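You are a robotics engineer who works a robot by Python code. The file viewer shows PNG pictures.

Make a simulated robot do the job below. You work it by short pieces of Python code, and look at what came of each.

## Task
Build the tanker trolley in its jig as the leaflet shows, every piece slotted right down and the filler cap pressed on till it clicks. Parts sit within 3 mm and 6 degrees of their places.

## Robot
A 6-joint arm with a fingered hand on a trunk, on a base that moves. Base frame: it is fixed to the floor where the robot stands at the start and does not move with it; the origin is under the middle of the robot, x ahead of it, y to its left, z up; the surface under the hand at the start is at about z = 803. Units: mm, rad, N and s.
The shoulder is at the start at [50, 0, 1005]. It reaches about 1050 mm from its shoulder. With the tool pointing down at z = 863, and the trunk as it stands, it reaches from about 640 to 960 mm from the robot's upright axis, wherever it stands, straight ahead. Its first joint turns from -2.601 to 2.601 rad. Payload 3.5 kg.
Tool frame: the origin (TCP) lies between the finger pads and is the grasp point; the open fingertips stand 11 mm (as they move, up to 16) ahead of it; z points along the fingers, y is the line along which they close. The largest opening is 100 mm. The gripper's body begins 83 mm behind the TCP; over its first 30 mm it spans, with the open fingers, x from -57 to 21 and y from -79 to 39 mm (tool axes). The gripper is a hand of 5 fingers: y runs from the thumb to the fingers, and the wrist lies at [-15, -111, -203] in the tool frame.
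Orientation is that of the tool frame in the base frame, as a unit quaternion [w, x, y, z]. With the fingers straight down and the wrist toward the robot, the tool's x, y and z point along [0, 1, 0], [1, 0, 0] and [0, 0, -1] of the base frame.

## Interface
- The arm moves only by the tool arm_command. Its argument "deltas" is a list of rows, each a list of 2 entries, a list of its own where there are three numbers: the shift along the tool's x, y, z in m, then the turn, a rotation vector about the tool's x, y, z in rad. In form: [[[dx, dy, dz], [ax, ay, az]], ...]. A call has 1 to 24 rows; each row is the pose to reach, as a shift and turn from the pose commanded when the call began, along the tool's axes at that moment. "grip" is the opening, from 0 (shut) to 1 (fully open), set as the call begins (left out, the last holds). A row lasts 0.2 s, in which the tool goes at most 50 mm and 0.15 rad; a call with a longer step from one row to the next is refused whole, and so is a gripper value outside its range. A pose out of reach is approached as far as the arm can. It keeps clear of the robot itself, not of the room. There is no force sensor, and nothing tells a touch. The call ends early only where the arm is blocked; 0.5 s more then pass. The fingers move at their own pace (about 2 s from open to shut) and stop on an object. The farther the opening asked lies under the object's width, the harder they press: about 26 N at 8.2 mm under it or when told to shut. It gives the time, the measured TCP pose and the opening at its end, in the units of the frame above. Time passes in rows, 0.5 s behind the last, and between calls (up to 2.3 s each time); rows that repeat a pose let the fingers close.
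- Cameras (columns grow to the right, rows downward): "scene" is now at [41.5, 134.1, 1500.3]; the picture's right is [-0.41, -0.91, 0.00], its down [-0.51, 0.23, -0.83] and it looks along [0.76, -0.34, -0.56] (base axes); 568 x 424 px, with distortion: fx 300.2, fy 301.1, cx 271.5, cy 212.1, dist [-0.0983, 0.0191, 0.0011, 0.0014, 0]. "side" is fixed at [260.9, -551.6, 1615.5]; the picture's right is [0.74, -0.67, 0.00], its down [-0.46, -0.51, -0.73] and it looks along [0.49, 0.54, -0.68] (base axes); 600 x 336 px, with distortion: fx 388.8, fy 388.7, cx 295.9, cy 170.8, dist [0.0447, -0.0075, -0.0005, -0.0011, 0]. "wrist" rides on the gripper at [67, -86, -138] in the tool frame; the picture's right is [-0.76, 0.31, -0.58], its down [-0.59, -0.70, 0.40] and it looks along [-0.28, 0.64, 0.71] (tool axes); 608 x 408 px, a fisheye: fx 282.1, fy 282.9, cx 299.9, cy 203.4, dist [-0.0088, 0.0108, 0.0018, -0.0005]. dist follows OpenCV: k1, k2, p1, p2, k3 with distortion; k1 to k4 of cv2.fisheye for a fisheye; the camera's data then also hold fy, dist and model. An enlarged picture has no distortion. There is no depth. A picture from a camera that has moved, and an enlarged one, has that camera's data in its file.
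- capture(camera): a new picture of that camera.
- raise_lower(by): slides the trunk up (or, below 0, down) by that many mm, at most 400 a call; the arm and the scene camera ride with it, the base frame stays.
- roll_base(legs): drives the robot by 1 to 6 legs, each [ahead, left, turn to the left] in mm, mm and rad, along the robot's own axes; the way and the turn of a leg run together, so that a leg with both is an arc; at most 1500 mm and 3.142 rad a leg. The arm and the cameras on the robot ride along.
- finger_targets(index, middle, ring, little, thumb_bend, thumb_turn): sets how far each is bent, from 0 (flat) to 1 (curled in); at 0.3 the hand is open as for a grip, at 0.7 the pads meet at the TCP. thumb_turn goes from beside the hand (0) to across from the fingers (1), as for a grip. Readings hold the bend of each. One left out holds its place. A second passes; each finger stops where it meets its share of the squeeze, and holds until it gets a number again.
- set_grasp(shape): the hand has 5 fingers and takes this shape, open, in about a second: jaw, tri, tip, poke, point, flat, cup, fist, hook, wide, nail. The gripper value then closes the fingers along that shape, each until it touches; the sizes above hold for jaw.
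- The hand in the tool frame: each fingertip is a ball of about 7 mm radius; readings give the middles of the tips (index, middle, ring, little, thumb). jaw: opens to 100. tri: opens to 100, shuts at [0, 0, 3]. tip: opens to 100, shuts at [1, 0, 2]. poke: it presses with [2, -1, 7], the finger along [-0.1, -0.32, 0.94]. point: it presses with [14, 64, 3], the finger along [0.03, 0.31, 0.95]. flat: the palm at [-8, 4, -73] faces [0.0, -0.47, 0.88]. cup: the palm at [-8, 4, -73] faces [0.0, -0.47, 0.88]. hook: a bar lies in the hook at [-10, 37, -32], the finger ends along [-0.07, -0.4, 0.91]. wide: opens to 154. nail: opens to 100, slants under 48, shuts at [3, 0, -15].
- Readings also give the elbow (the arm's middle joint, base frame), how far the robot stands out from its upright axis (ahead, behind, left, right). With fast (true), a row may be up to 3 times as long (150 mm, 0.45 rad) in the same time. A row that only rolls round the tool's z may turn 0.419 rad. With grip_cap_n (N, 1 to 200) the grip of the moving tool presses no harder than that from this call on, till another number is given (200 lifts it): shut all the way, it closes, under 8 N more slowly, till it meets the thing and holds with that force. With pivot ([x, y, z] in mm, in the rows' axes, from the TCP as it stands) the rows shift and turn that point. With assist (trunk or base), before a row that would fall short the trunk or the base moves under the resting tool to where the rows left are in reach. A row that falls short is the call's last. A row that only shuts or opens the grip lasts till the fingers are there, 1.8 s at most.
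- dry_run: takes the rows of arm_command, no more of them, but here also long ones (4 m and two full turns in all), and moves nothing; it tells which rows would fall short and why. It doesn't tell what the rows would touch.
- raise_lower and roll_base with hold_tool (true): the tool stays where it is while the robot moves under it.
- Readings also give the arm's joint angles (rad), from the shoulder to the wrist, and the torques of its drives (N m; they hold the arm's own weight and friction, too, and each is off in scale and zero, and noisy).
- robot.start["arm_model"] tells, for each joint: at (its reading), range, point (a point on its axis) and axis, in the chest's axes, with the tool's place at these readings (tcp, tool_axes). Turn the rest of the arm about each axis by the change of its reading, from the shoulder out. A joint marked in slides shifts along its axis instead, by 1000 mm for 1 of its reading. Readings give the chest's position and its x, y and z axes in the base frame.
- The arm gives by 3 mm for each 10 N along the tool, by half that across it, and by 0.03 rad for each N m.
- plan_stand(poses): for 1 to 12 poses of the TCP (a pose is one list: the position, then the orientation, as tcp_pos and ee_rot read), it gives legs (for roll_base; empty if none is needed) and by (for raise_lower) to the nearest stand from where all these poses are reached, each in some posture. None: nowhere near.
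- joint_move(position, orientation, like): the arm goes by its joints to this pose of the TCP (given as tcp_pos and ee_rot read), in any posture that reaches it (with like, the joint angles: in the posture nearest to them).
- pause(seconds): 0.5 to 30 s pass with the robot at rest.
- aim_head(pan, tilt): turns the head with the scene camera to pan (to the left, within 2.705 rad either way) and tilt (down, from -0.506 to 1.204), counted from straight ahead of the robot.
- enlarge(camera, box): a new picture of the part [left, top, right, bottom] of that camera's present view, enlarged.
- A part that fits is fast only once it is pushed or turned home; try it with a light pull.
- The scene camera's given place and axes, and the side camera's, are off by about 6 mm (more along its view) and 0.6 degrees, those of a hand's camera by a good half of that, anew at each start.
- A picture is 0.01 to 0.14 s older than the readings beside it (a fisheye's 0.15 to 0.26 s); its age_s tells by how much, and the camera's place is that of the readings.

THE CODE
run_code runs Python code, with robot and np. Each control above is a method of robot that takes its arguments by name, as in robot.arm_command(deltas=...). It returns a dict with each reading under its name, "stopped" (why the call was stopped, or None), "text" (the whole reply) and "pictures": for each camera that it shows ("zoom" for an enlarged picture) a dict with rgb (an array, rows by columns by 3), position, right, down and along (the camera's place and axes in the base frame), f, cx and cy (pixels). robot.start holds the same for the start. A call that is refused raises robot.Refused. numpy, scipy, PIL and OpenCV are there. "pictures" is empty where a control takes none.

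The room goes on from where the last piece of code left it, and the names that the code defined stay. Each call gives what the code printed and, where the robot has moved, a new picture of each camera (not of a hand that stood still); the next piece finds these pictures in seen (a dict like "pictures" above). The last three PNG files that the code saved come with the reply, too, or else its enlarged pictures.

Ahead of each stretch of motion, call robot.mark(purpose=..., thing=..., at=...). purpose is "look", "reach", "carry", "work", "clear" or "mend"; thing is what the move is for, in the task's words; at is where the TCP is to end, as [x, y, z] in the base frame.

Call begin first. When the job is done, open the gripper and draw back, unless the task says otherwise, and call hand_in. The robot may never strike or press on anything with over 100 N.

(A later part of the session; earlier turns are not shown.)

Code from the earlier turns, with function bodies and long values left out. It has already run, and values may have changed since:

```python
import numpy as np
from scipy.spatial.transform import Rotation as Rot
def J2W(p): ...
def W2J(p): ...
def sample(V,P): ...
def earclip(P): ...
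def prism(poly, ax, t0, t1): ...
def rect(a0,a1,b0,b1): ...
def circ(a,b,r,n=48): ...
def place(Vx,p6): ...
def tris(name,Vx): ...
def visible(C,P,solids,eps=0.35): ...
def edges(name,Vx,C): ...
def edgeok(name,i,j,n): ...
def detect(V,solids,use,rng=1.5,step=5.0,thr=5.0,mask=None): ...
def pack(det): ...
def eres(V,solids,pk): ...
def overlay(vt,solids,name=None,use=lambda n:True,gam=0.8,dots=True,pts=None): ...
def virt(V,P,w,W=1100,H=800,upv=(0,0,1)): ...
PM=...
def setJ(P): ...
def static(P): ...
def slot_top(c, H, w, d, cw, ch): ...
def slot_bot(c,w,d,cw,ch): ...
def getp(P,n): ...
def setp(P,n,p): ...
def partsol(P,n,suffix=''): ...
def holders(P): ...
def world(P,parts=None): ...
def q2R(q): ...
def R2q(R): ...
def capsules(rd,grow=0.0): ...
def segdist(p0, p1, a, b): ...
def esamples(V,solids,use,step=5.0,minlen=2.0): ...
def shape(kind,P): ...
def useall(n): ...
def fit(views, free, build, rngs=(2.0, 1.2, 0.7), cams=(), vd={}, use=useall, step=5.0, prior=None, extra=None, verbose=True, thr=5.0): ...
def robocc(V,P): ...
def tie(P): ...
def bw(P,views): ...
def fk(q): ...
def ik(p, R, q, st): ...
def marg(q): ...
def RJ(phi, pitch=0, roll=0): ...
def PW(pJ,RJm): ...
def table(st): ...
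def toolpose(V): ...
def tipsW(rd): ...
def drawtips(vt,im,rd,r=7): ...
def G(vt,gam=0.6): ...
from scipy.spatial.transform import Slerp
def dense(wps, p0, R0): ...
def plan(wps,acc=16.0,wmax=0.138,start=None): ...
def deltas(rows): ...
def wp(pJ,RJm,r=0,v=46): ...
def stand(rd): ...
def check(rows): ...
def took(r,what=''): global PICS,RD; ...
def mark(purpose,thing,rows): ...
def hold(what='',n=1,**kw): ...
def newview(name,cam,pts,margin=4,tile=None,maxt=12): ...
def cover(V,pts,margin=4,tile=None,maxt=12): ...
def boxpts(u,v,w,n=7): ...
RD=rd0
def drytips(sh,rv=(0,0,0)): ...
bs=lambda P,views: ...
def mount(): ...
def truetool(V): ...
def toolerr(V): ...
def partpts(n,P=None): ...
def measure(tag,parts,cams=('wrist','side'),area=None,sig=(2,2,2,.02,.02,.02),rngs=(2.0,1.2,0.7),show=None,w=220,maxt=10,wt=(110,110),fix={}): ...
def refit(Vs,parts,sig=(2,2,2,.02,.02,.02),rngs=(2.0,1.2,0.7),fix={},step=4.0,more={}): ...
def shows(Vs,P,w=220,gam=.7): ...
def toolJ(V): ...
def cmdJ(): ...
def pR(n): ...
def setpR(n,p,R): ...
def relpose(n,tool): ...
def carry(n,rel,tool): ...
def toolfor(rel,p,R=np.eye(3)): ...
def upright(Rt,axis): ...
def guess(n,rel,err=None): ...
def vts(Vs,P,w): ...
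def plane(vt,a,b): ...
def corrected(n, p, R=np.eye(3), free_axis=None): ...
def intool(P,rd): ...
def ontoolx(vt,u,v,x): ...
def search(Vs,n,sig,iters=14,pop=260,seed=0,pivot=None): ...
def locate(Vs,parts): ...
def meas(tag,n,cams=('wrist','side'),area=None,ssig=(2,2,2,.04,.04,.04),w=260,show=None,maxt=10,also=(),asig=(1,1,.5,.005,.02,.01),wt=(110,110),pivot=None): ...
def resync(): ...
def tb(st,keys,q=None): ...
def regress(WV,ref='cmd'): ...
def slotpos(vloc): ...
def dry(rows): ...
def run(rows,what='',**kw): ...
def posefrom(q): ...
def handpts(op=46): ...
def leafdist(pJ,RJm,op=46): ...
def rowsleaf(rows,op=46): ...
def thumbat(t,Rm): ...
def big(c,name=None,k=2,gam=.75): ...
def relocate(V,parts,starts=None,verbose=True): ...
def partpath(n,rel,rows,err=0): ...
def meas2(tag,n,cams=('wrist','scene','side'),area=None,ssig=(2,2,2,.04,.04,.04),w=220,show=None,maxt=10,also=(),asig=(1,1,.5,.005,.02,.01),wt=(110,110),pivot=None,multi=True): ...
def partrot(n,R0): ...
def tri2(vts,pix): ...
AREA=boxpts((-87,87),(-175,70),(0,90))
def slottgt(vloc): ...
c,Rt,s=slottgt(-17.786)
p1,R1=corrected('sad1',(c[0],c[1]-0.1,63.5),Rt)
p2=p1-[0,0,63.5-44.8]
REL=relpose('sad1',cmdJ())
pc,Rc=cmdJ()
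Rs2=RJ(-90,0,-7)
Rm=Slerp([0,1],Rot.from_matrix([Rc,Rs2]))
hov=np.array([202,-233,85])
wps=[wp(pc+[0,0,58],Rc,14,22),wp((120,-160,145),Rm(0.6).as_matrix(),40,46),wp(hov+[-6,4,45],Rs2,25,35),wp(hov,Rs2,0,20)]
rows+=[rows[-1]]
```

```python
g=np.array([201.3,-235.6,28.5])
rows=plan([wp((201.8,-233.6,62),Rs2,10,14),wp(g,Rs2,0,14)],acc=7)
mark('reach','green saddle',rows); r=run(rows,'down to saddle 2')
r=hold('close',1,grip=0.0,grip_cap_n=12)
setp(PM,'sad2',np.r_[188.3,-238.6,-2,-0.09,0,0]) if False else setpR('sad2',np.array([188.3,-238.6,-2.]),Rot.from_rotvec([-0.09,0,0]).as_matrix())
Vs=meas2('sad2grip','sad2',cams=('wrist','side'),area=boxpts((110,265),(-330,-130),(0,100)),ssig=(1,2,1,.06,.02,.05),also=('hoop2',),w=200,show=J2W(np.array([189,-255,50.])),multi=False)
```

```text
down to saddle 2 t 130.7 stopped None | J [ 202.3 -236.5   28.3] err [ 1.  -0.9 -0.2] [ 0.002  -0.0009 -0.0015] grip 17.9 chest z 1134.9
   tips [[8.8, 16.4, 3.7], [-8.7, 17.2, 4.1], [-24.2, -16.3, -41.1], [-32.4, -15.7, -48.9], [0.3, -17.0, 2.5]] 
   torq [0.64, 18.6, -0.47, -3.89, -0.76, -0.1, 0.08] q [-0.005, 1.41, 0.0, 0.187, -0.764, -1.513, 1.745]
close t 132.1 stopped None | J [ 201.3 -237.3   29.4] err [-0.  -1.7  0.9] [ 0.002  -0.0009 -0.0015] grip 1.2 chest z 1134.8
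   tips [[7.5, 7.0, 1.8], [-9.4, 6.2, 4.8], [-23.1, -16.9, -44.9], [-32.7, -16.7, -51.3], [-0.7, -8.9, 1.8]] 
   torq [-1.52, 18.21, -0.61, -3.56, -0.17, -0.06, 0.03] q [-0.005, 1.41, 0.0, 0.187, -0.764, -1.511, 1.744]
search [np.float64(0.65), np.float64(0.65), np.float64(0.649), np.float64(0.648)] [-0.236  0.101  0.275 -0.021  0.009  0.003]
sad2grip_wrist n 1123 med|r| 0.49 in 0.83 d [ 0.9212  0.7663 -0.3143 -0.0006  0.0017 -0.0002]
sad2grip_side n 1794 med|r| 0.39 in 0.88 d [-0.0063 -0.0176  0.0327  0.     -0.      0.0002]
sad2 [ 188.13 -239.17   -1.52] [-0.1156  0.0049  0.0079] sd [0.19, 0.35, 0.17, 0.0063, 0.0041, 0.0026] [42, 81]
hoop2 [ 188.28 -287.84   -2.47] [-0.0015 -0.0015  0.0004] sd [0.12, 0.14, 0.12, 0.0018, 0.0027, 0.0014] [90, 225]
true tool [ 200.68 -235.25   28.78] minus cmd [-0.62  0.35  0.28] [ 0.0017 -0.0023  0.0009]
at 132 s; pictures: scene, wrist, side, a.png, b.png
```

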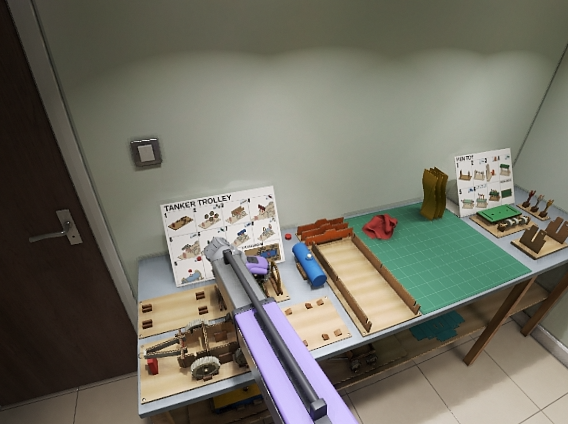

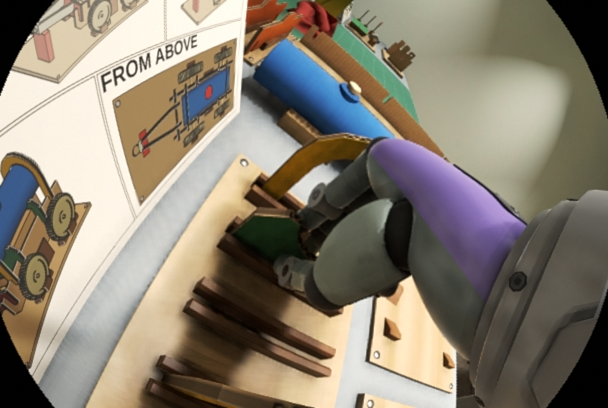

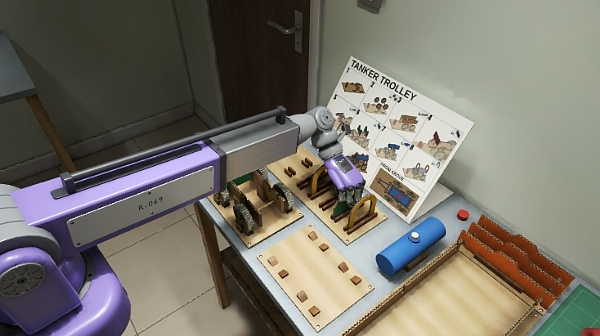

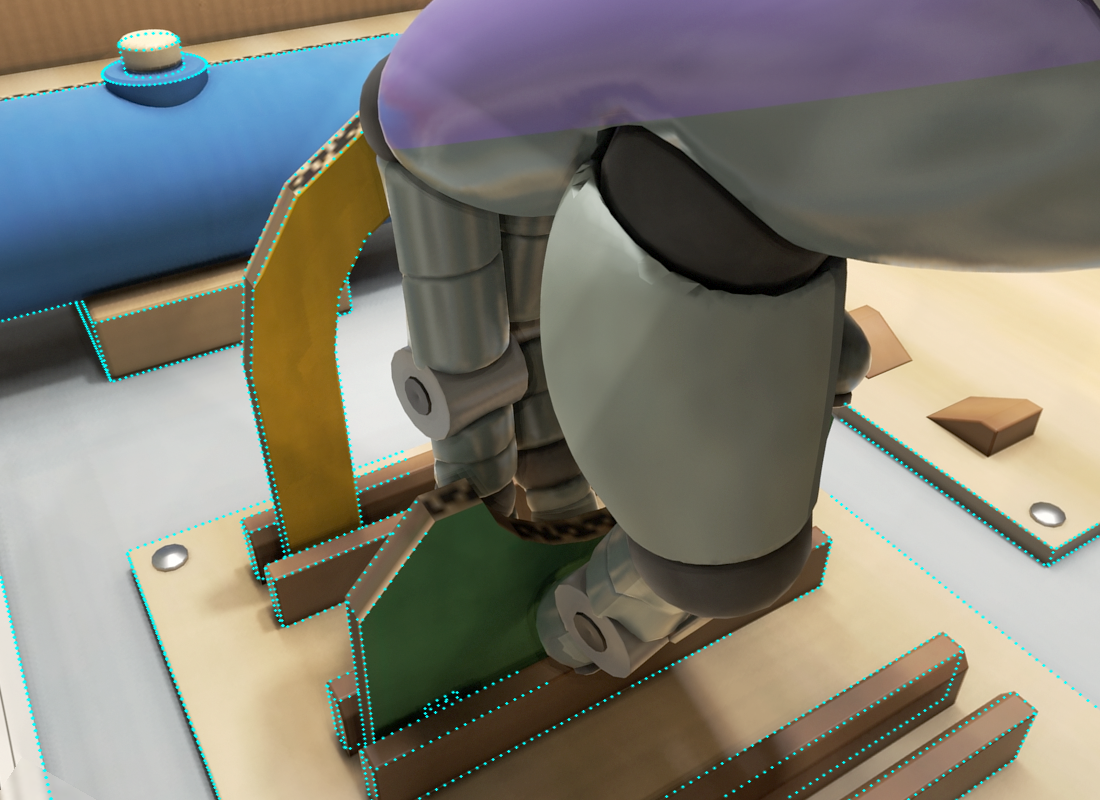

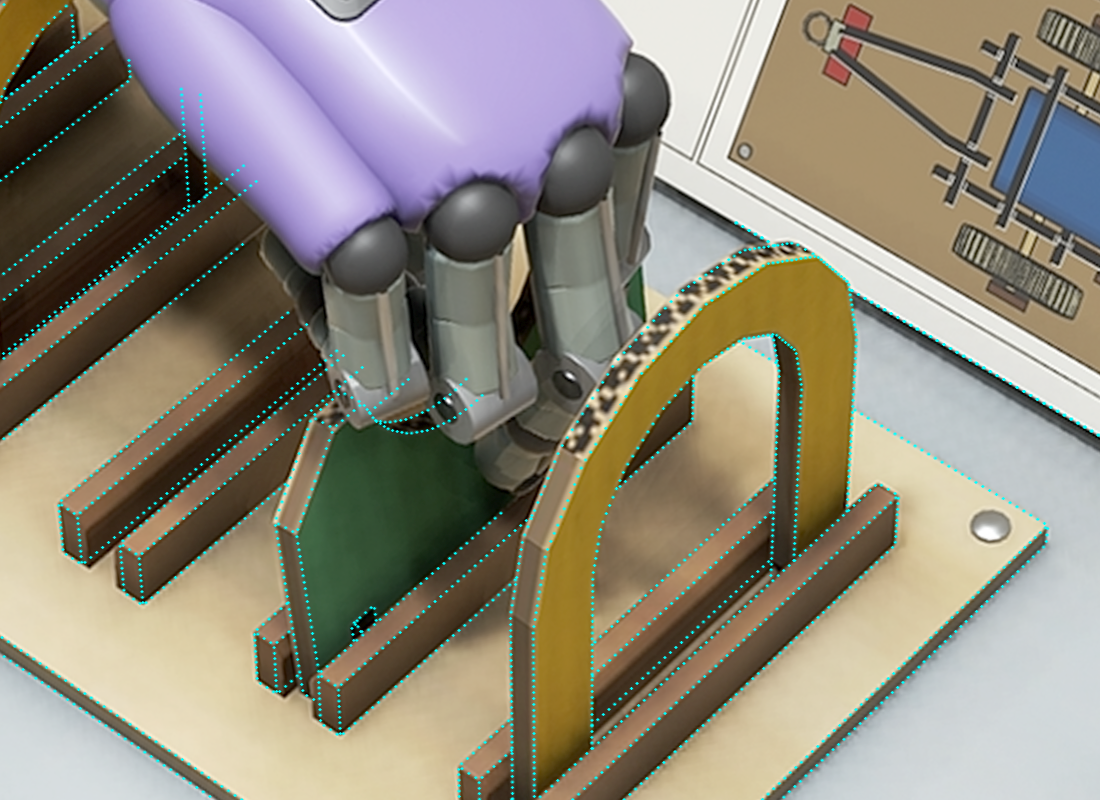

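```python
c,Rt0,s=slottgt(-101.2); print(s.round(2))
pc,Rc=cmdJ(); REL=relpose('sad2',(pc+[-0.5,0,0.3],Rc))
tgt=np.array([c[0],c[1]+0.5,87.0]); Rt=REL[1].T; pt=tgt-Rt@REL[0]; print(pt,Rt.round(3))
Rm=Slerp([0,1],Rot.from_matrix([Rc,Rt]))
wps=[wp(pc+[0,3,28],Rc,10,18),wp((185,-216,140),Rm(0.25).as_matrix(),45,40),wp(pt+[30,-26,22],Rm(0.95).as_matrix(),25,40),wp(pt,Rt,0,20)]
rows=plan(wps,acc=11); rows+=[rows[-1]]*2
print(len(rows),check(rows),dry(rows)); partpath('sad2',REL,rows)
mark('carry','green saddle',J2W(pt-[0,0,42])); r=run(rows,'carry saddle 2')
carry('sad2',REL,cmdJ())
Vs=meas2('sad2hov','sad2',area=AREA,ssig=(3,3,3,.06,.06,.06),also=('rail1','rail2'),w=200); print(slottgt(-101.2)[2].round(2))
```

```text
[[ -36.48 -100.84   69.97]
 [  35.04 -101.22   70.68]]
[  11.81500166 -100.5893877   117.58070315] [[ 1.    -0.008  0.004]
 [-0.008 -1.    -0.007]
 [ 0.004  0.007 -1.   ]]
rows 14 joint margins [2.308 0.752 0.018 2.095 0.238 1.14 ]
14 0.01775458491600601 every row is in reach
[ 201. -235.   34.] [ 140. -242.    3.] [ 238. -230.   64.]
[ 201. -233.   49.] [ 140. -240.   18.] [ 238. -228.   79.]
[ 198. -229.   73.] [ 137. -236.   42.] [ 234. -225.  103.]
[ 191. -222.  106.] [ 130. -228.   76.] [ 227. -218.  136.]
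[ 170. -207.  134.] [ 109. -213.  104.] [ 206. -203.  164.]
[ 138. -186.  140.] [  76. -191.  109.] [ 174. -183.  170.]
[ 104. -166.  140.] [  43. -170.  109.] [ 141. -163.  170.]
[  71. -145.  140.] [  10. -148.  109.] [ 107. -143.  169.]
[  43. -126.  137.] [ -18. -129.  106.] [  79. -125.  166.]
[  26. -113.  128.] [ -36. -115.   97.] [  62. -111.  157.]
[  15. -104.  120.] [ -46. -106.   90.] [  52. -102.  150.]
[  12. -101.  118.] [ -49. -103.   87.] [ 48. -99. 147.]
[  12. -101.  118.] [ -49. -103.   87.] [ 48. -99. 147.]
[  12. -101.  118.] [ -49. -103.   87.] [ 48. -99. 147.]
carry saddle 2 t 135.2 stopped None | J [  12.  -101.4  117.8] err [ 0.2 -0.8  0.2] [-0.0033  0.      0.0028] grip 1.8 chest z 1134.8
   tips [[8.0, 7.3, 2.3], [-7.9, 6.2, 4.0], [-23.6, -20.4, -55.2], [-32.4, -16.9, -62.3], [-0.7, -8.9, 1.8]] 
   torq [0.23, 13.9, -0.41, 0.38, -0.66, -0.17, 0.06] q [-0.269, 1.562, 0.0, 0.016, -0.625, -1.772, 1.864]
search [np.float64(0.695), np.float64(0.695), np.float64(0.695), np.float64(0.695)] [-0.29   0.207 -0.516  0.029 -0.014 -0.044]
sad2hov_wrist n 1810 med|r| 0.5 in 0.75 d [ 0.6546 -2.78    0.1794 -0.0006  0.0007 -0.0017]
sad2hov_scene n 984 med|r| 0.28 in 0.9 d [-0.0752  0.6731 -0.1153  0.0009 -0.0001  0.0002]
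sad2hov_side n 2698 med|r| 0.53 in 0.81 d [ 0.0365 -0.0046 -0.01   -0.     -0.      0.0001]
sad2 [ -0.43 -99.61  86.37] [ 0.0292 -0.0112 -0.0458] sd [0.09, 0.11, 0.12, 0.0029, 0.0021, 0.002] [69, 0, 132]
rail1 [35.94  0.06 23.82] [-0.0013 -0.0013 -0.006 ] sd [0.06, 0.08, 0.17, 0.0014, 0.0011, 0.0004] [225, 40, 152]
rail2 [-35.3    0.49  24.29] [ 0.0004 -0.003  -0.0067] sd [0.08, 0.08, 0.1, 0.0012, 0.0016, 0.0006] [116, 38, 208]
true tool [  11.69 -102.68  117.49] minus cmd [-0.13 -2.09 -0.1 ] [-0.0046 -0.002   0.0034]
[[ -36.12 -100.72   70.36]
 [  35.28 -101.07   70.07]]
at 135 s; pictures: scene, wrist, side, a.png, b.png, c.png
```

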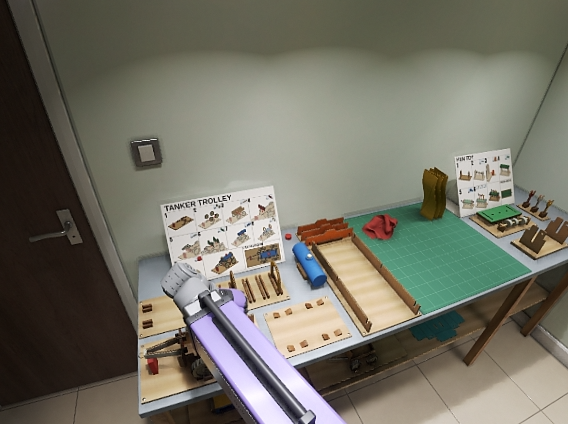

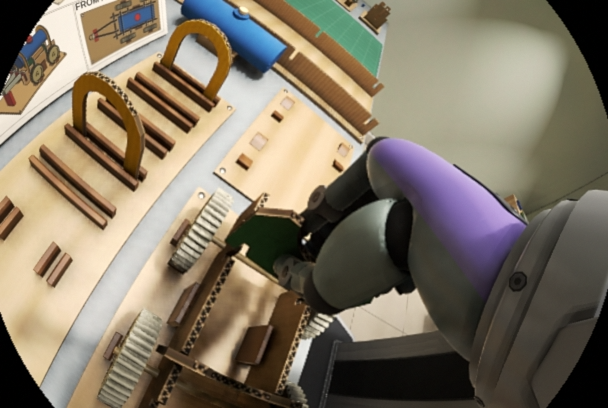

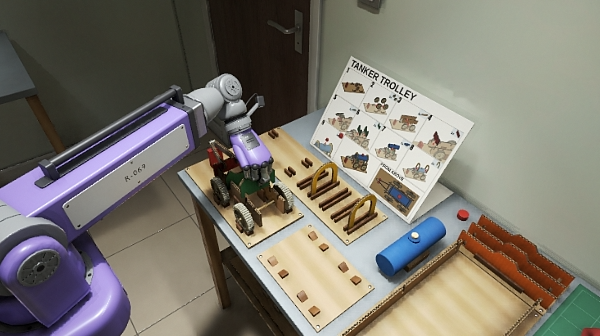

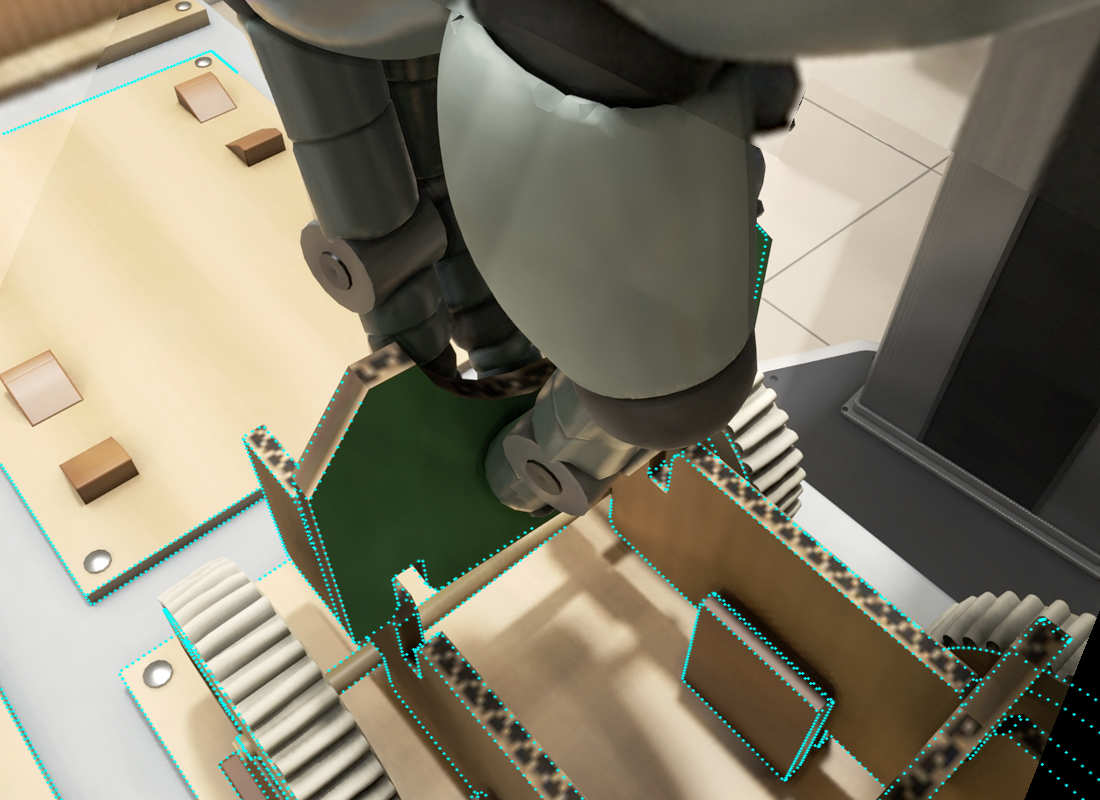

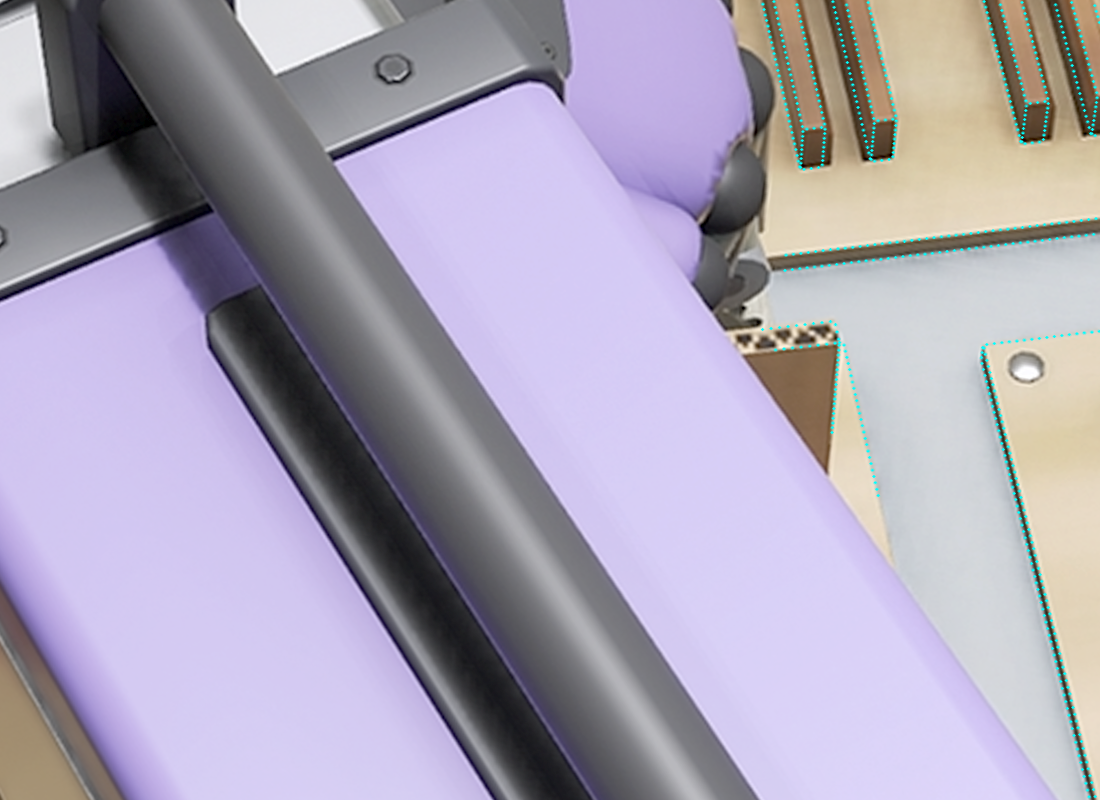

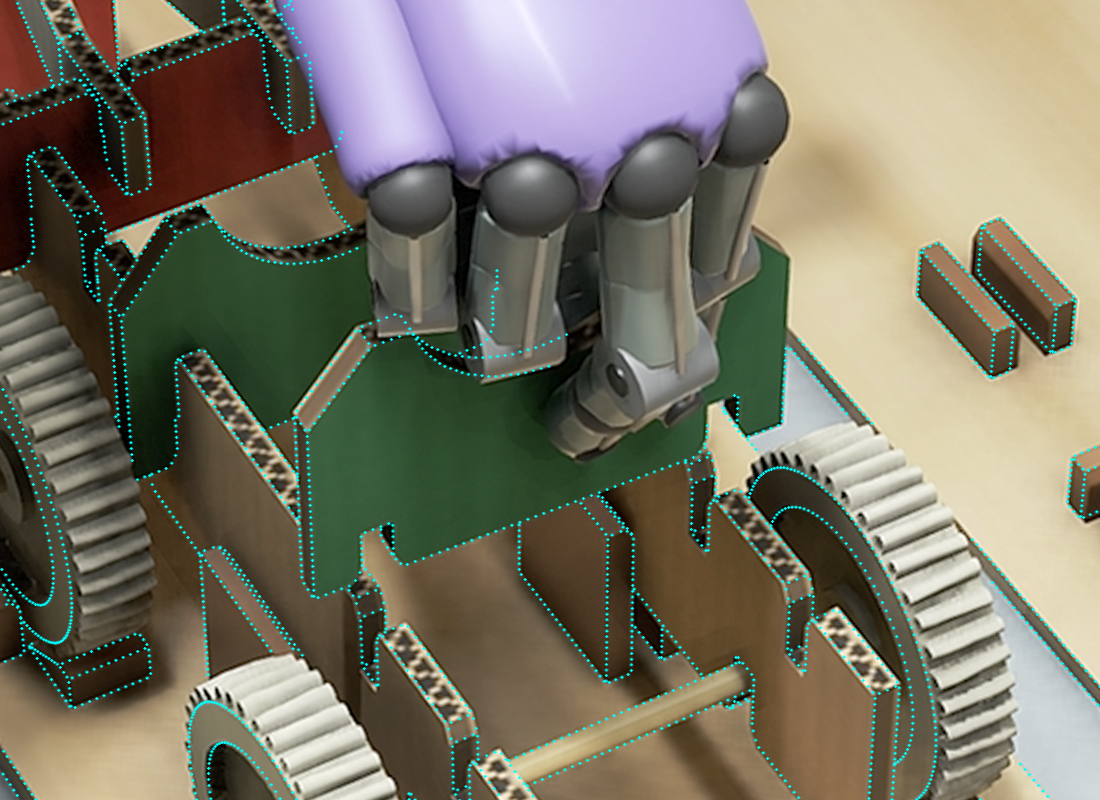

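```python
c,Rt,s=slottgt(-101.2)
p1,R1=corrected('sad2',(c[0],c[1],80.5),Rt); p2=p1-[0,0,14.5]
REL=relpose('sad2',cmdJ())
rows=plan([wp(p1,R1,0,5),wp(p2,R1,0,6)],acc=6); rows+=[rows[-1]]*2
print(len(rows),check(rows)); r=run(rows,'saddle 2 lower')
carry('sad2',REL,cmdJ())
Vs=meas2('sad2in','sad2',cams=('wrist','side'),area=AREA,ssig=(1.5,1.5,1.5,.03,.03,.03),also=('rail1','rail2'),w=160,multi=False); print(slottgt(-101.2)[2].round(2))
```

```text
rows 8 joint margins [2.297 0.849 0.018 2.211 0.24  1.144]
8 0.017862604722007874
saddle 2 lower t 136.9 stopped None | J [  11.2 -101.    96.8] err [-1.  -0.5 -0.3] [-0.0005 -0.0021 -0.0001] grip 1.8 chest z 1134.9
   tips [[8.0, 7.3, 2.3], [-7.9, 6.2, 4.0], [-23.6, -20.4, -55.2], [-32.4, -16.9, -62.3], [-0.7, -8.9, 1.8]] 
   torq [0.75, 14.26, -0.46, -0.84, -0.69, -0.25, 0.02] q [-0.281, 1.515, 0.0, 0.016, -0.648, -1.737, 1.862]
search [np.float64(0.655), np.float64(0.654), np.float64(0.654), np.float64(0.654)] [-0.538  0.989  0.257  0.007 -0.002  0.004]
sad2in_wrist n 1936 med|r| 0.59 in 0.73 d [ 0.0405 -2.1386  1.7605  0.0011 -0.      0.0003]
sad2in_side n 2572 med|r| 0.56 in 0.8 d [ 0.0402 -0.0183 -0.0114  0.     -0.      0.    ]
sad2 [ -0.9  -99.67  66.08] [ 0.0034  0.0032 -0.0063] sd [0.09, 0.11, 0.12, 0.0028, 0.0024, 0.0022] [70, 118]
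rail1 [36.15  0.13 23.9 ] [ 0.0012 -0.0079 -0.004 ] sd [0.06, 0.08, 0.19, 0.0016, 0.0011, 0.0004] [227, 145]
rail2 [-35.15   0.41  24.28] [-0.0013 -0.0061 -0.0047] sd [0.09, 0.08, 0.11, 0.0013, 0.0018, 0.0006] [96, 192]
true tool [  11.32 -101.93   96.69] minus cmd [-0.87 -1.48 -0.38] [-0.0019 -0.0017 -0.0017]
[[ -35.91 -100.73   70.53]
 [  35.39 -101.12   69.9 ]]
at 137 s; pictures: scene, wrist, side, a.png, b.png
```

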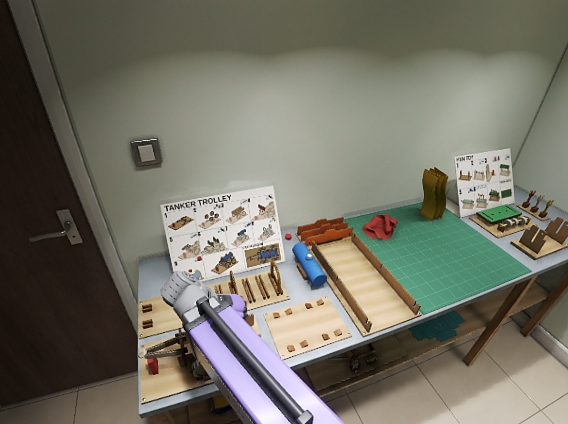

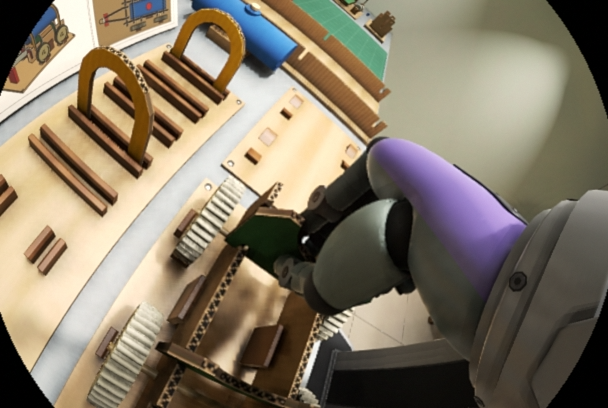

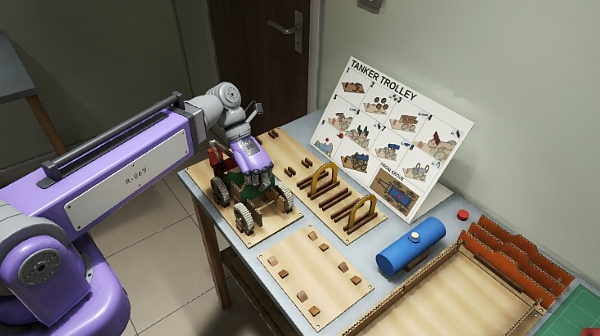

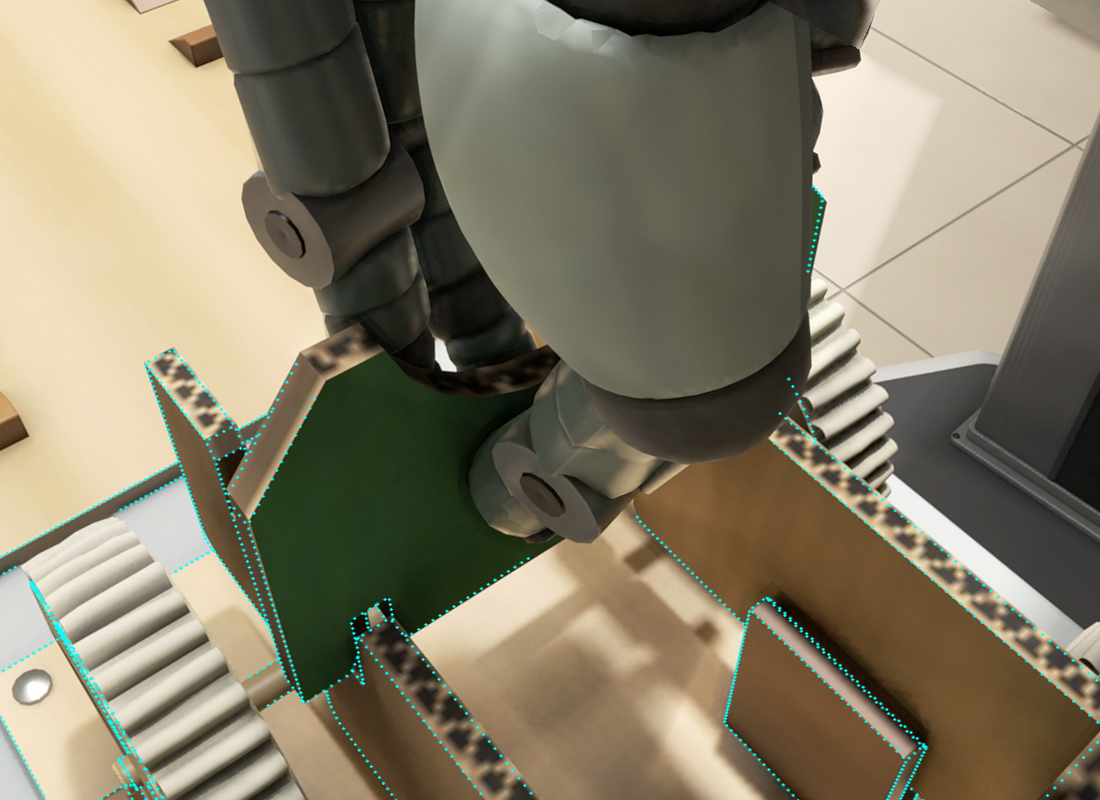

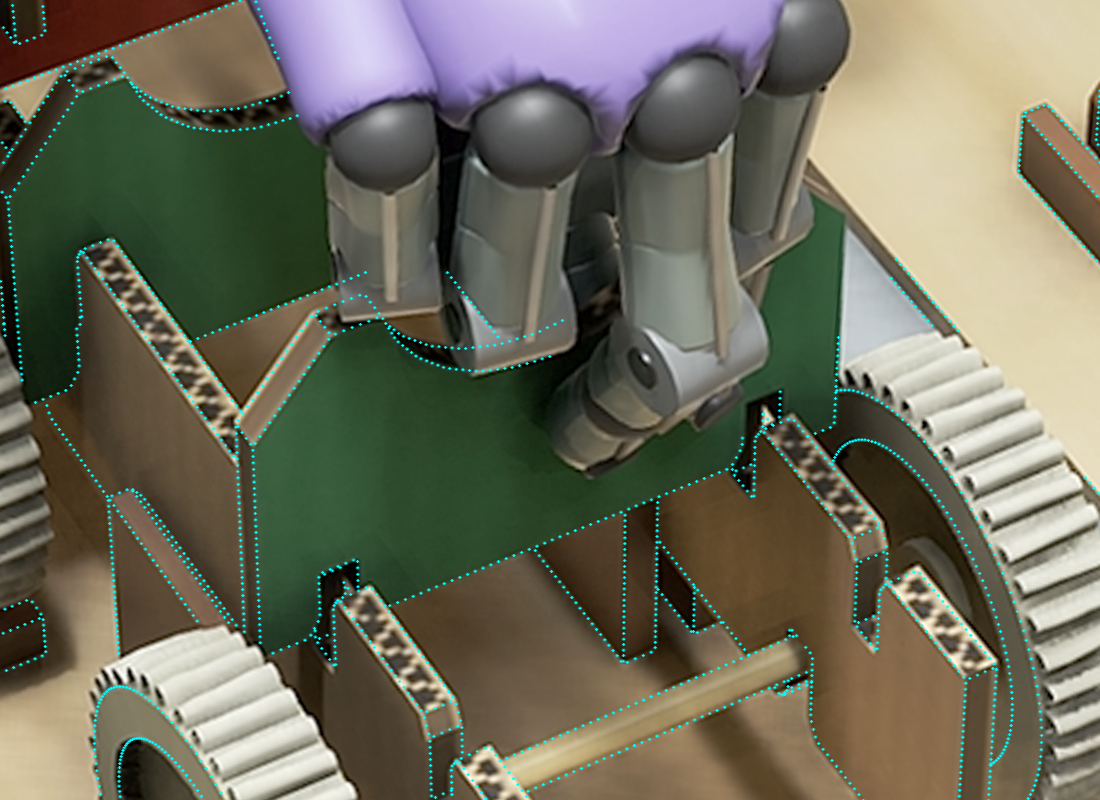

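```python
c,Rt,s=slottgt(-101.2)
p1,R1=corrected('sad2',(c[0]+0.1,c[1]-0.1,64),Rt); p2=p1-[0,0,64-44.4]
REL=relpose('sad2',cmdJ())
rows=plan([wp(p1,R1,0,4),wp(p2,R1,0,5)],acc=5); rows+=[rows[-1]]
print(len(rows),check(rows)); r=run(rows,'saddle 2 seat')
carry('sad2',REL,cmdJ())
Vs=meas2('sad2seat','sad2',cams=('wrist','side'),area=AREA,ssig=(1.5,1.5,2,.03,.03,.03),also=('rail1','rail2','sad1'),w=160,multi=False); print(slottgt(-101.2)[2].round(2))
```

```text
rows 7 joint margins [2.297 0.805 0.018 2.21  0.282 1.12 ]
7 0.018338905959312837
saddle 2 seat t 138.4 stopped None | J [  12.1 -101.7   77.1] err [-0.7  0.   1.6] [ 0.0029  0.001  -0.0009] grip 1.7 chest z 1134.4
   tips [[8.0, 7.3, 2.3], [-7.9, 6.2, 4.0], [-23.6, -20.4, -55.2], [-32.4, -16.9, -62.3], [-0.7, -8.9, 1.8]] 
   torq [0.38, 12.47, -0.6, -1.75, -0.48, -0.12, 0.11] q [-0.278, 1.473, 0.0, 0.019, -0.646, -1.7, 1.885]
search [np.float64(0.626), np.float64(0.619), np.float64(0.618), np.float64(0.617)] [ 0.651  0.096  1.087  0.007  0.011 -0.012]
sad2seat_wrist n 1190 med|r| 0.46 in 0.74 d [-0.6874 -2.5277  0.3686 -0.0015 -0.0001 -0.0017]
sad2seat_side n 2443 med|r| 0.55 in 0.8 d [ 0.0282 -0.0214 -0.0043  0.     -0.     -0.    ]
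sad2 [   0.13 -100.85   45.68] [ 0.0036  0.0082 -0.0135] sd [0.1, 0.11, 0.13, 0.003, 0.0026, 0.0025] [65, 85]
rail1 [36.07  0.13 23.89] [ 0.0011 -0.0029  0.0004] sd [0.09, 0.12, 0.28, 0.0022, 0.0013, 0.0006] [175, 116]
rail2 [-35.13   0.72  24.07] [-0.0007 -0.0027  0.0007] sd [0.12, 0.14, 0.13, 0.0015, 0.002, 0.0007] [62, 207]
sad1 [  0.31 -17.22  45.65] [-0.0023 -0.0009  0.0017] sd [0.16, 0.07, 0.17, 0.0017, 0.0038, 0.0016] [92, 84]
true tool [  12.6  -103.09   77.04] minus cmd [-0.23 -1.39  1.6 ] [-0.0002 -0.0005 -0.0027]
[[ -35.18 -100.44   70.26]
 [  35.98 -101.12   69.9 ]]
at 138 s; pictures: scene, wrist, side, a.png, b.png
```

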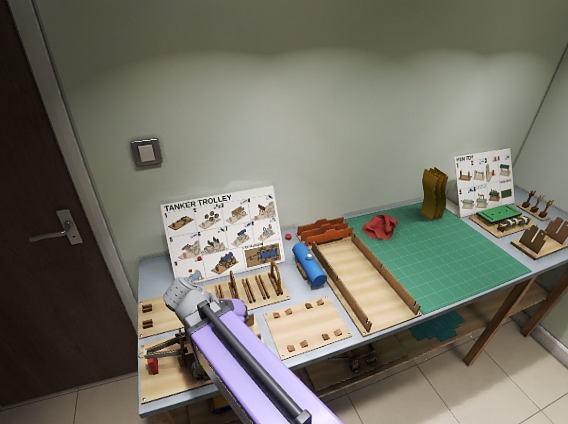

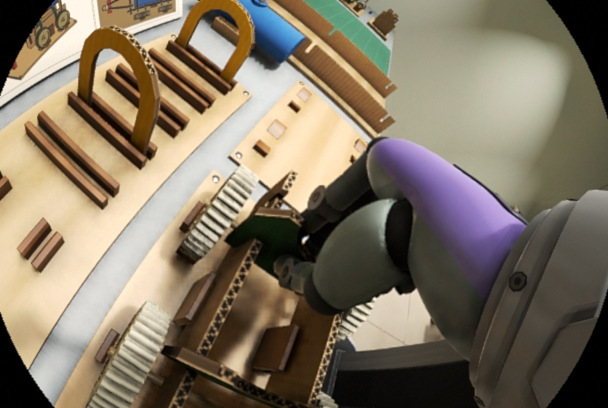

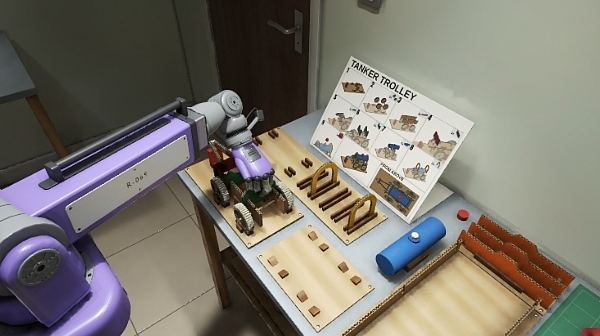

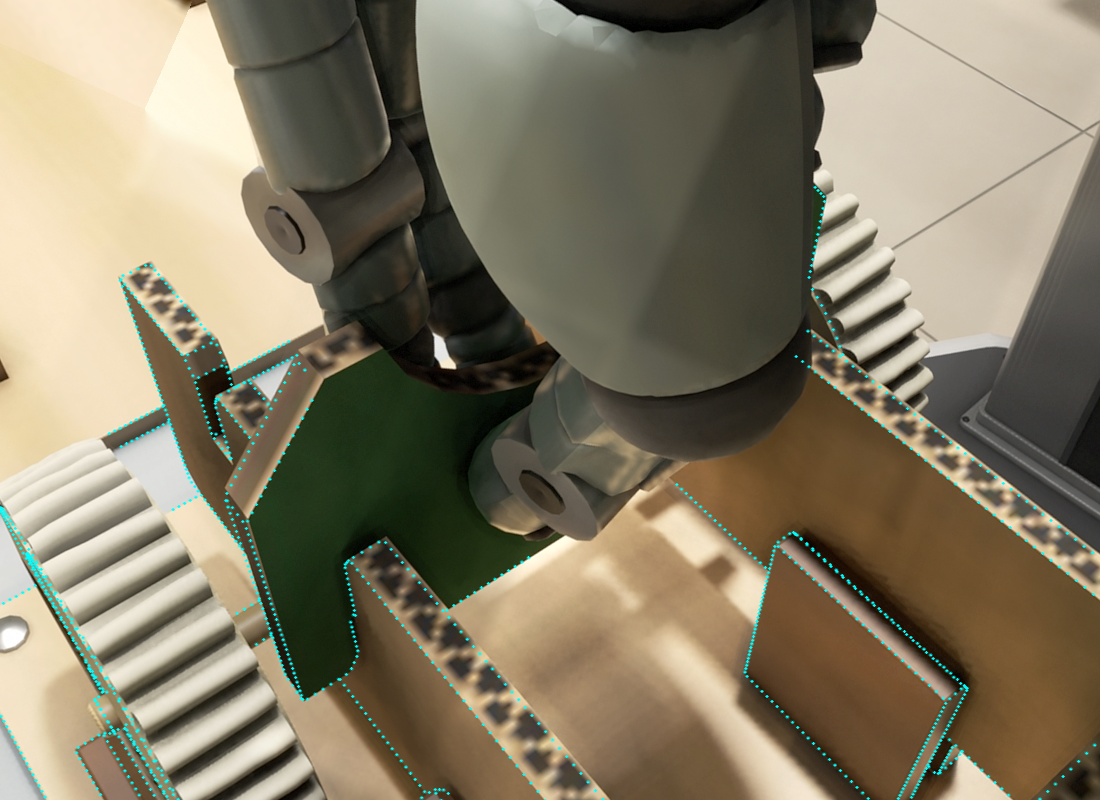

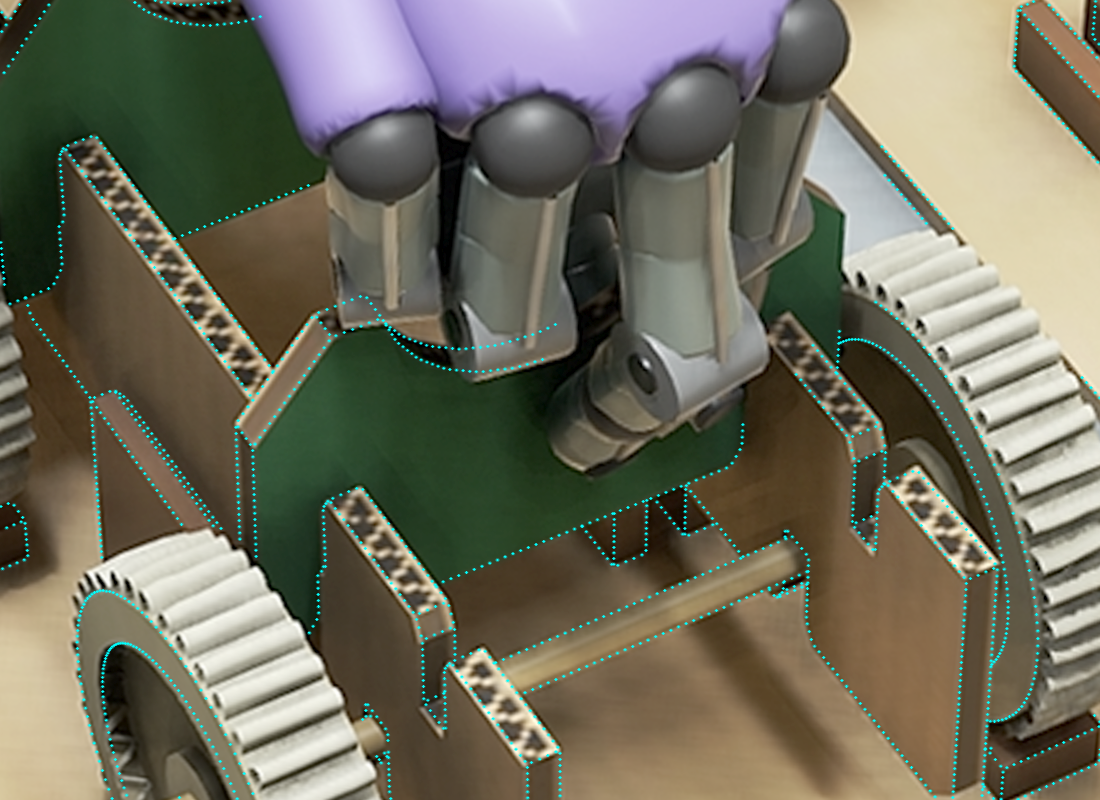

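```python
TA=boxpts((60,440),(-520,-380),(-8,80))
Vt=meas2('tank0','tank',cams=('scene','side'),area=TA,ssig=None,w=380,show=J2W(np.array([230,-460,30.])))
CTR=J2W(np.array([230,-460,30.])); vts_=[virt(V,CTR,380) for V in Vt]
```

```text
tank0_scene n 1164 med|r| 0.31 in 0.92 d [ 0.6239  0.6981 -0.6214  0.0007  0.0006 -0.    ]
tank0_side n 1150 med|r| 0.27 in 0.91 d [-0.0111  0.0032 -0.0354 -0.      0.      0.0001]
tank [ 213.57 -427.85   -8.43] [0.0012 0.0038 0.0009] sd [0.11, 0.08, 0.1, 0.0016, 0.001, 0.0006] [328, 324]
at 138 s; pictures: a.png, b.png
```

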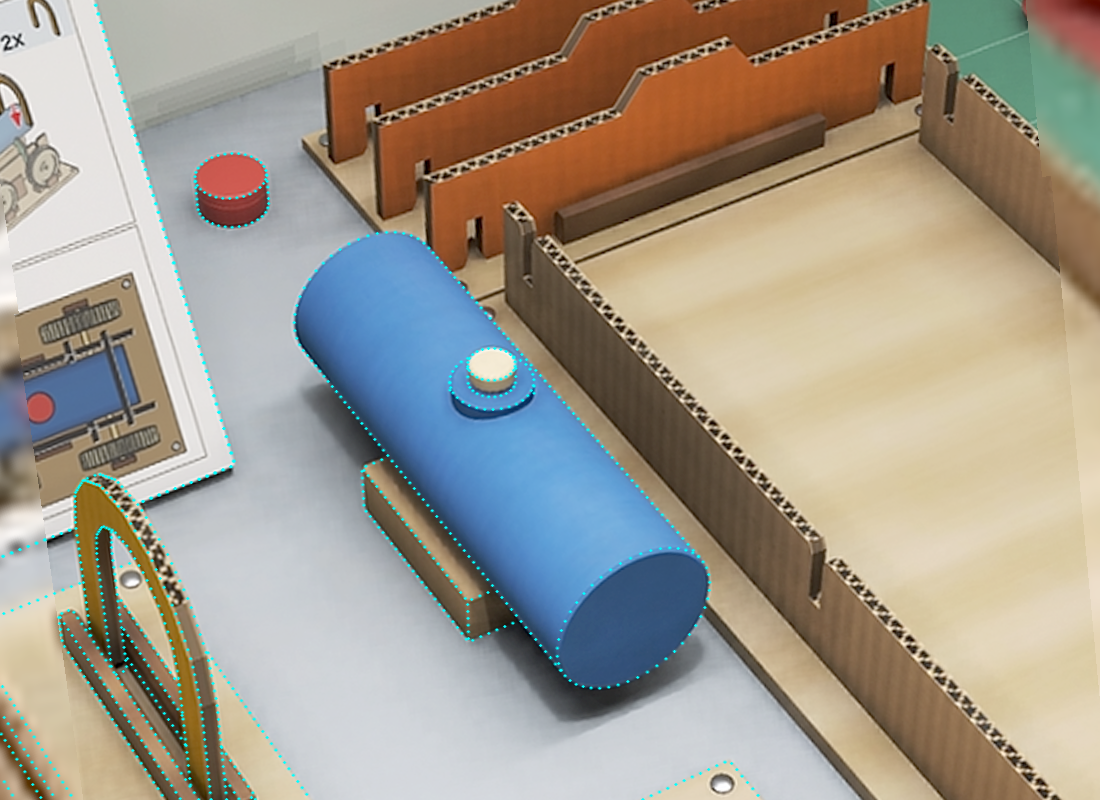

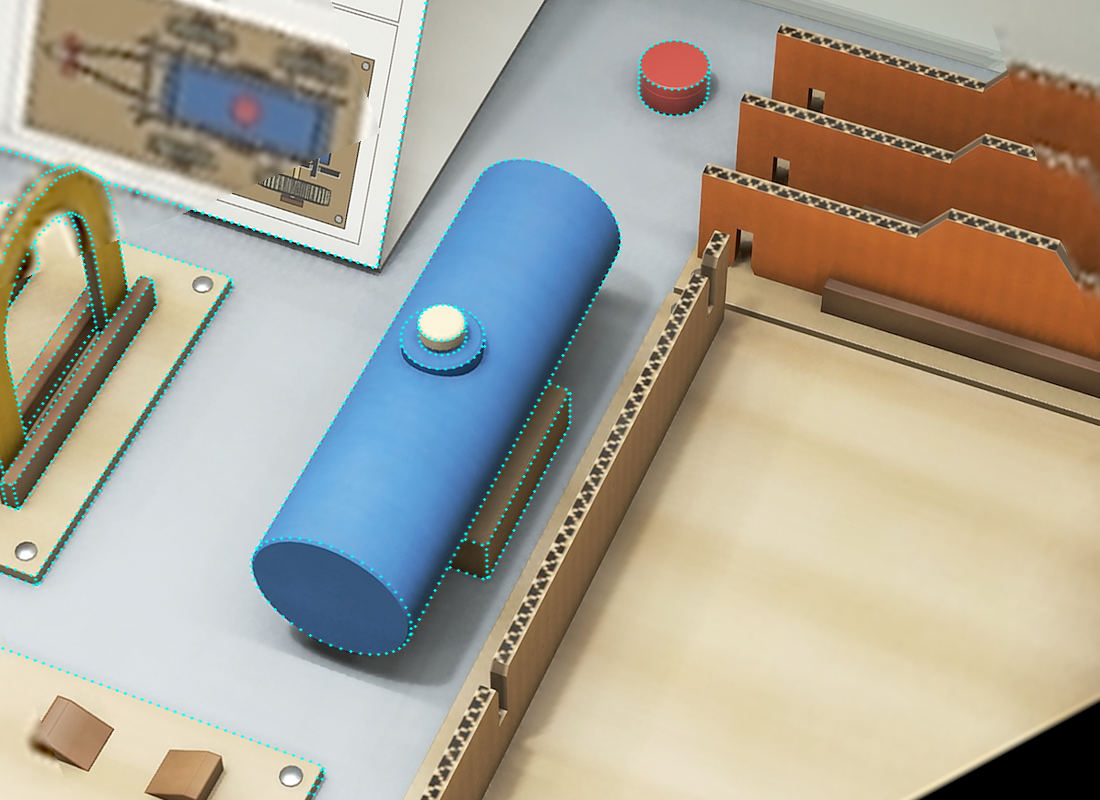

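```python
for nm,px in [('wall far top inner',[(503,203),(715,231)]),('wall mid slot (near side)',[(826,563),(480,686)]),('wall mid slot (far side)',[(809,543),(492,660)]),('orange1 corner',[(424,175),(707,163)]),('orange2',[(373,114),(745,93)]),('orange3',[(323,61),(781,25)]),('cap top',[(232,175),(675,64)]),('neck top',[(492,364),(442,323)])]:
    X,e=tri2(vts_,px); print(nm,X.round(1),e)
```

```text
wall far top inner [ 312.2 -489.3   46.5] [0.61, 0.61]
wall mid slot (near side) [ 104.1 -489.3   44.9] [0.13, 0.13]
wall mid slot (far side) [ 113.9 -489.1   45.7] [0.02, 0.02]
orange1 corner [ 344.3 -474.1   43.7] [0.22, 0.22]
orange2 [ 383.4 -474.4   44.7] [0.94, 0.94]
orange3 [ 423.5 -474.2   43.6] [0.65, 0.65]
cap top [ 423.3 -432.3    6.2] [0.22, 0.22]
neck top [ 213.3 -428.2   74.2] [0.02, 0.02]
at 138 s; pictures: none, as the robot has not moved
```

```python
def tb2(st,keys):
    q=ik(*PW((0,0,200),RJ(0)),np.array(RD['joint angles']),st); out=[]
    for n,p,ph,pi,ro in keys:
        q=ik(*PW(p,RJ(ph/2,pi,ro)),q,st); q=ik(*PW(p,RJ(ph,pi,ro)),q,st); m=marg(q); out.append('%s[j2 %.2f sl %d(%d) j6 %.2f]'%(n,m[1],round(m[3]*1000),q[3]*1000,m[5]))
    return ' '.join(out)
keys=[('tk',(213,-428,38),-90,-12,-3),('tkup',(213,-428,150),-90,-12,-3),('tpl',(0,-59,116),0,-12,-3),('tplup',(0,-59,200),0,-12,-3),
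      ('h1',(190,-138,93),-90,8,0),('h2',(190,-288,93),-90,8,0),('h1p',(0,18,155),-90,8,0),('h1u',(0,18,250),-90,8,0),('h2p',(0,-137,155),-90,8,0),('h2u',(0,-137,250),-90,8,0)]
for st_ in [(128,1,0,1134),(40,1,0,1134),(20,1,0,1134),(0,1,0,1134),(30,1,0,1210),(10,1,0,1210)]:
    print(st_); print('  ',tb2(st_,keys))
```

```text
(128, 1, 0, 1134)
   tk[j2 0.78 sl 80(251) j6 0.50] tkup[j2 0.81 sl 85(246) j6 0.39] tpl[j2 0.87 sl -108(-107) j6 1.05] tplup[j2 0.65 sl -101(-101) j6 0.85] h1[j2 0.86 sl 153(153) j6 0.46] h2[j2 0.86 sl 140(139) j6 0.61] h1p[j2 0.78 sl 37(37) j6 0.14] h1u[j2 0.60 sl 51(51) j6 -0.00] h2p[j2 0.77 sl -30(-30) j6 0.31] h2u[j2 0.57 sl -14(-14) j6 0.15]
(40, 1, 0, 1134)
   tk[j2 0.80 sl -4(335) j6 0.47] tkup[j2 0.81 sl 1(331) j6 0.37] tpl[j2 0.87 sl -22(-22) j6 1.06] tplup[j2 0.68 sl -17(-16) j6 0.90] h1[j2 0.86 sl 91(240) j6 0.46] h2[j2 0.86 sl 105(227) j6 0.59] h1p[j2 0.79 sl 116(115) j6 0.19] h1u[j2 0.63 sl 128(127) j6 0.07] h2p[j2 0.78 sl 56(55) j6 0.34] h2u[j2 0.61 sl 69(69) j6 0.20]
(20, 1, 0, 1134)
   tk[j2 0.80 sl -23(355) j6 0.47] tkup[j2 0.81 sl -19(350) j6 0.37] tpl[j2 0.86 sl -3(-2) j6 1.07] tplup[j2 0.69 sl 3(2) j6 0.91] h1[j2 0.86 sl 71(260) j6 0.46] h2[j2 0.86 sl 85(246) j6 0.59] h1p[j2 0.79 sl 134(133) j6 0.20] h1u[j2 0.64 sl 146(145) j6 0.08] h2p[j2 0.78 sl 76(75) j6 0.35] h2u[j2 0.62 sl 89(88) j6 0.22]
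(0, 1, 0, 1134)
   tk[j2 0.80 sl -43(374) j6 0.46] tkup[j2 0.81 sl -38(369) j6 0.36] tpl[j2 0.86 sl 17(16) j6 1.07] tplup[j2 0.70 sl 22(21) j6 0.92] h1[j2 0.86 sl 51(280) j6 0.47] h2[j2 0.86 sl 65(266) j6 0.59] h1p[j2 0.79 sl 152(151) j6 0.21] h1u[j2 0.64 sl 164(163) j6 0.09] h2p[j2 0.79 sl 95(95) j6 0.35] h2u[j2 0.62 sl 108(107) j6 0.22]
(30, 1, 0, 1210)
   tk[j2 0.71 sl -26(357) j6 0.54] tkup[j2 0.84 sl -11(342) j6 0.44] tpl[j2 0.72 sl -4(-4) j6 1.21] tplup[j2 0.85 sl -13(-12) j6 1.05] h1[j2 0.76 sl 74(257) j6 0.55] h2[j2 0.76 sl 87(244) j6 0.67] h1p[j2 0.83 sl 126(125) j6 0.30] h1u[j2 0.76 sl 126(125) j6 0.17] h2p[j2 0.82 sl 67(66) j6 0.45] h2u[j2 0.75 sl 67(67) j6 0.32]
(10, 1, 0, 1210)
   tk[j2 0.71 sl -45(376) j6 0.53] tkup[j2 0.84 sl -30(361) j6 0.43] tpl[j2 0.73 sl 15(14) j6 1.21] tplup[j2 0.85 sl 7(6) j6 1.05] h1[j2 0.76 sl 54(277) j6 0.54] h2[j2 0.76 sl 68(264) j6 0.67] h1p[j2 0.83 sl 144(143) j6 0.30] h1u[j2 0.76 sl 144(144) j6 0.18] h2p[j2 0.83 sl 86(86) j6 0.46] h2u[j2 0.75 sl 87(86) j6 0.32]
at 138 s; pictures: none, as the robot has not moved
```

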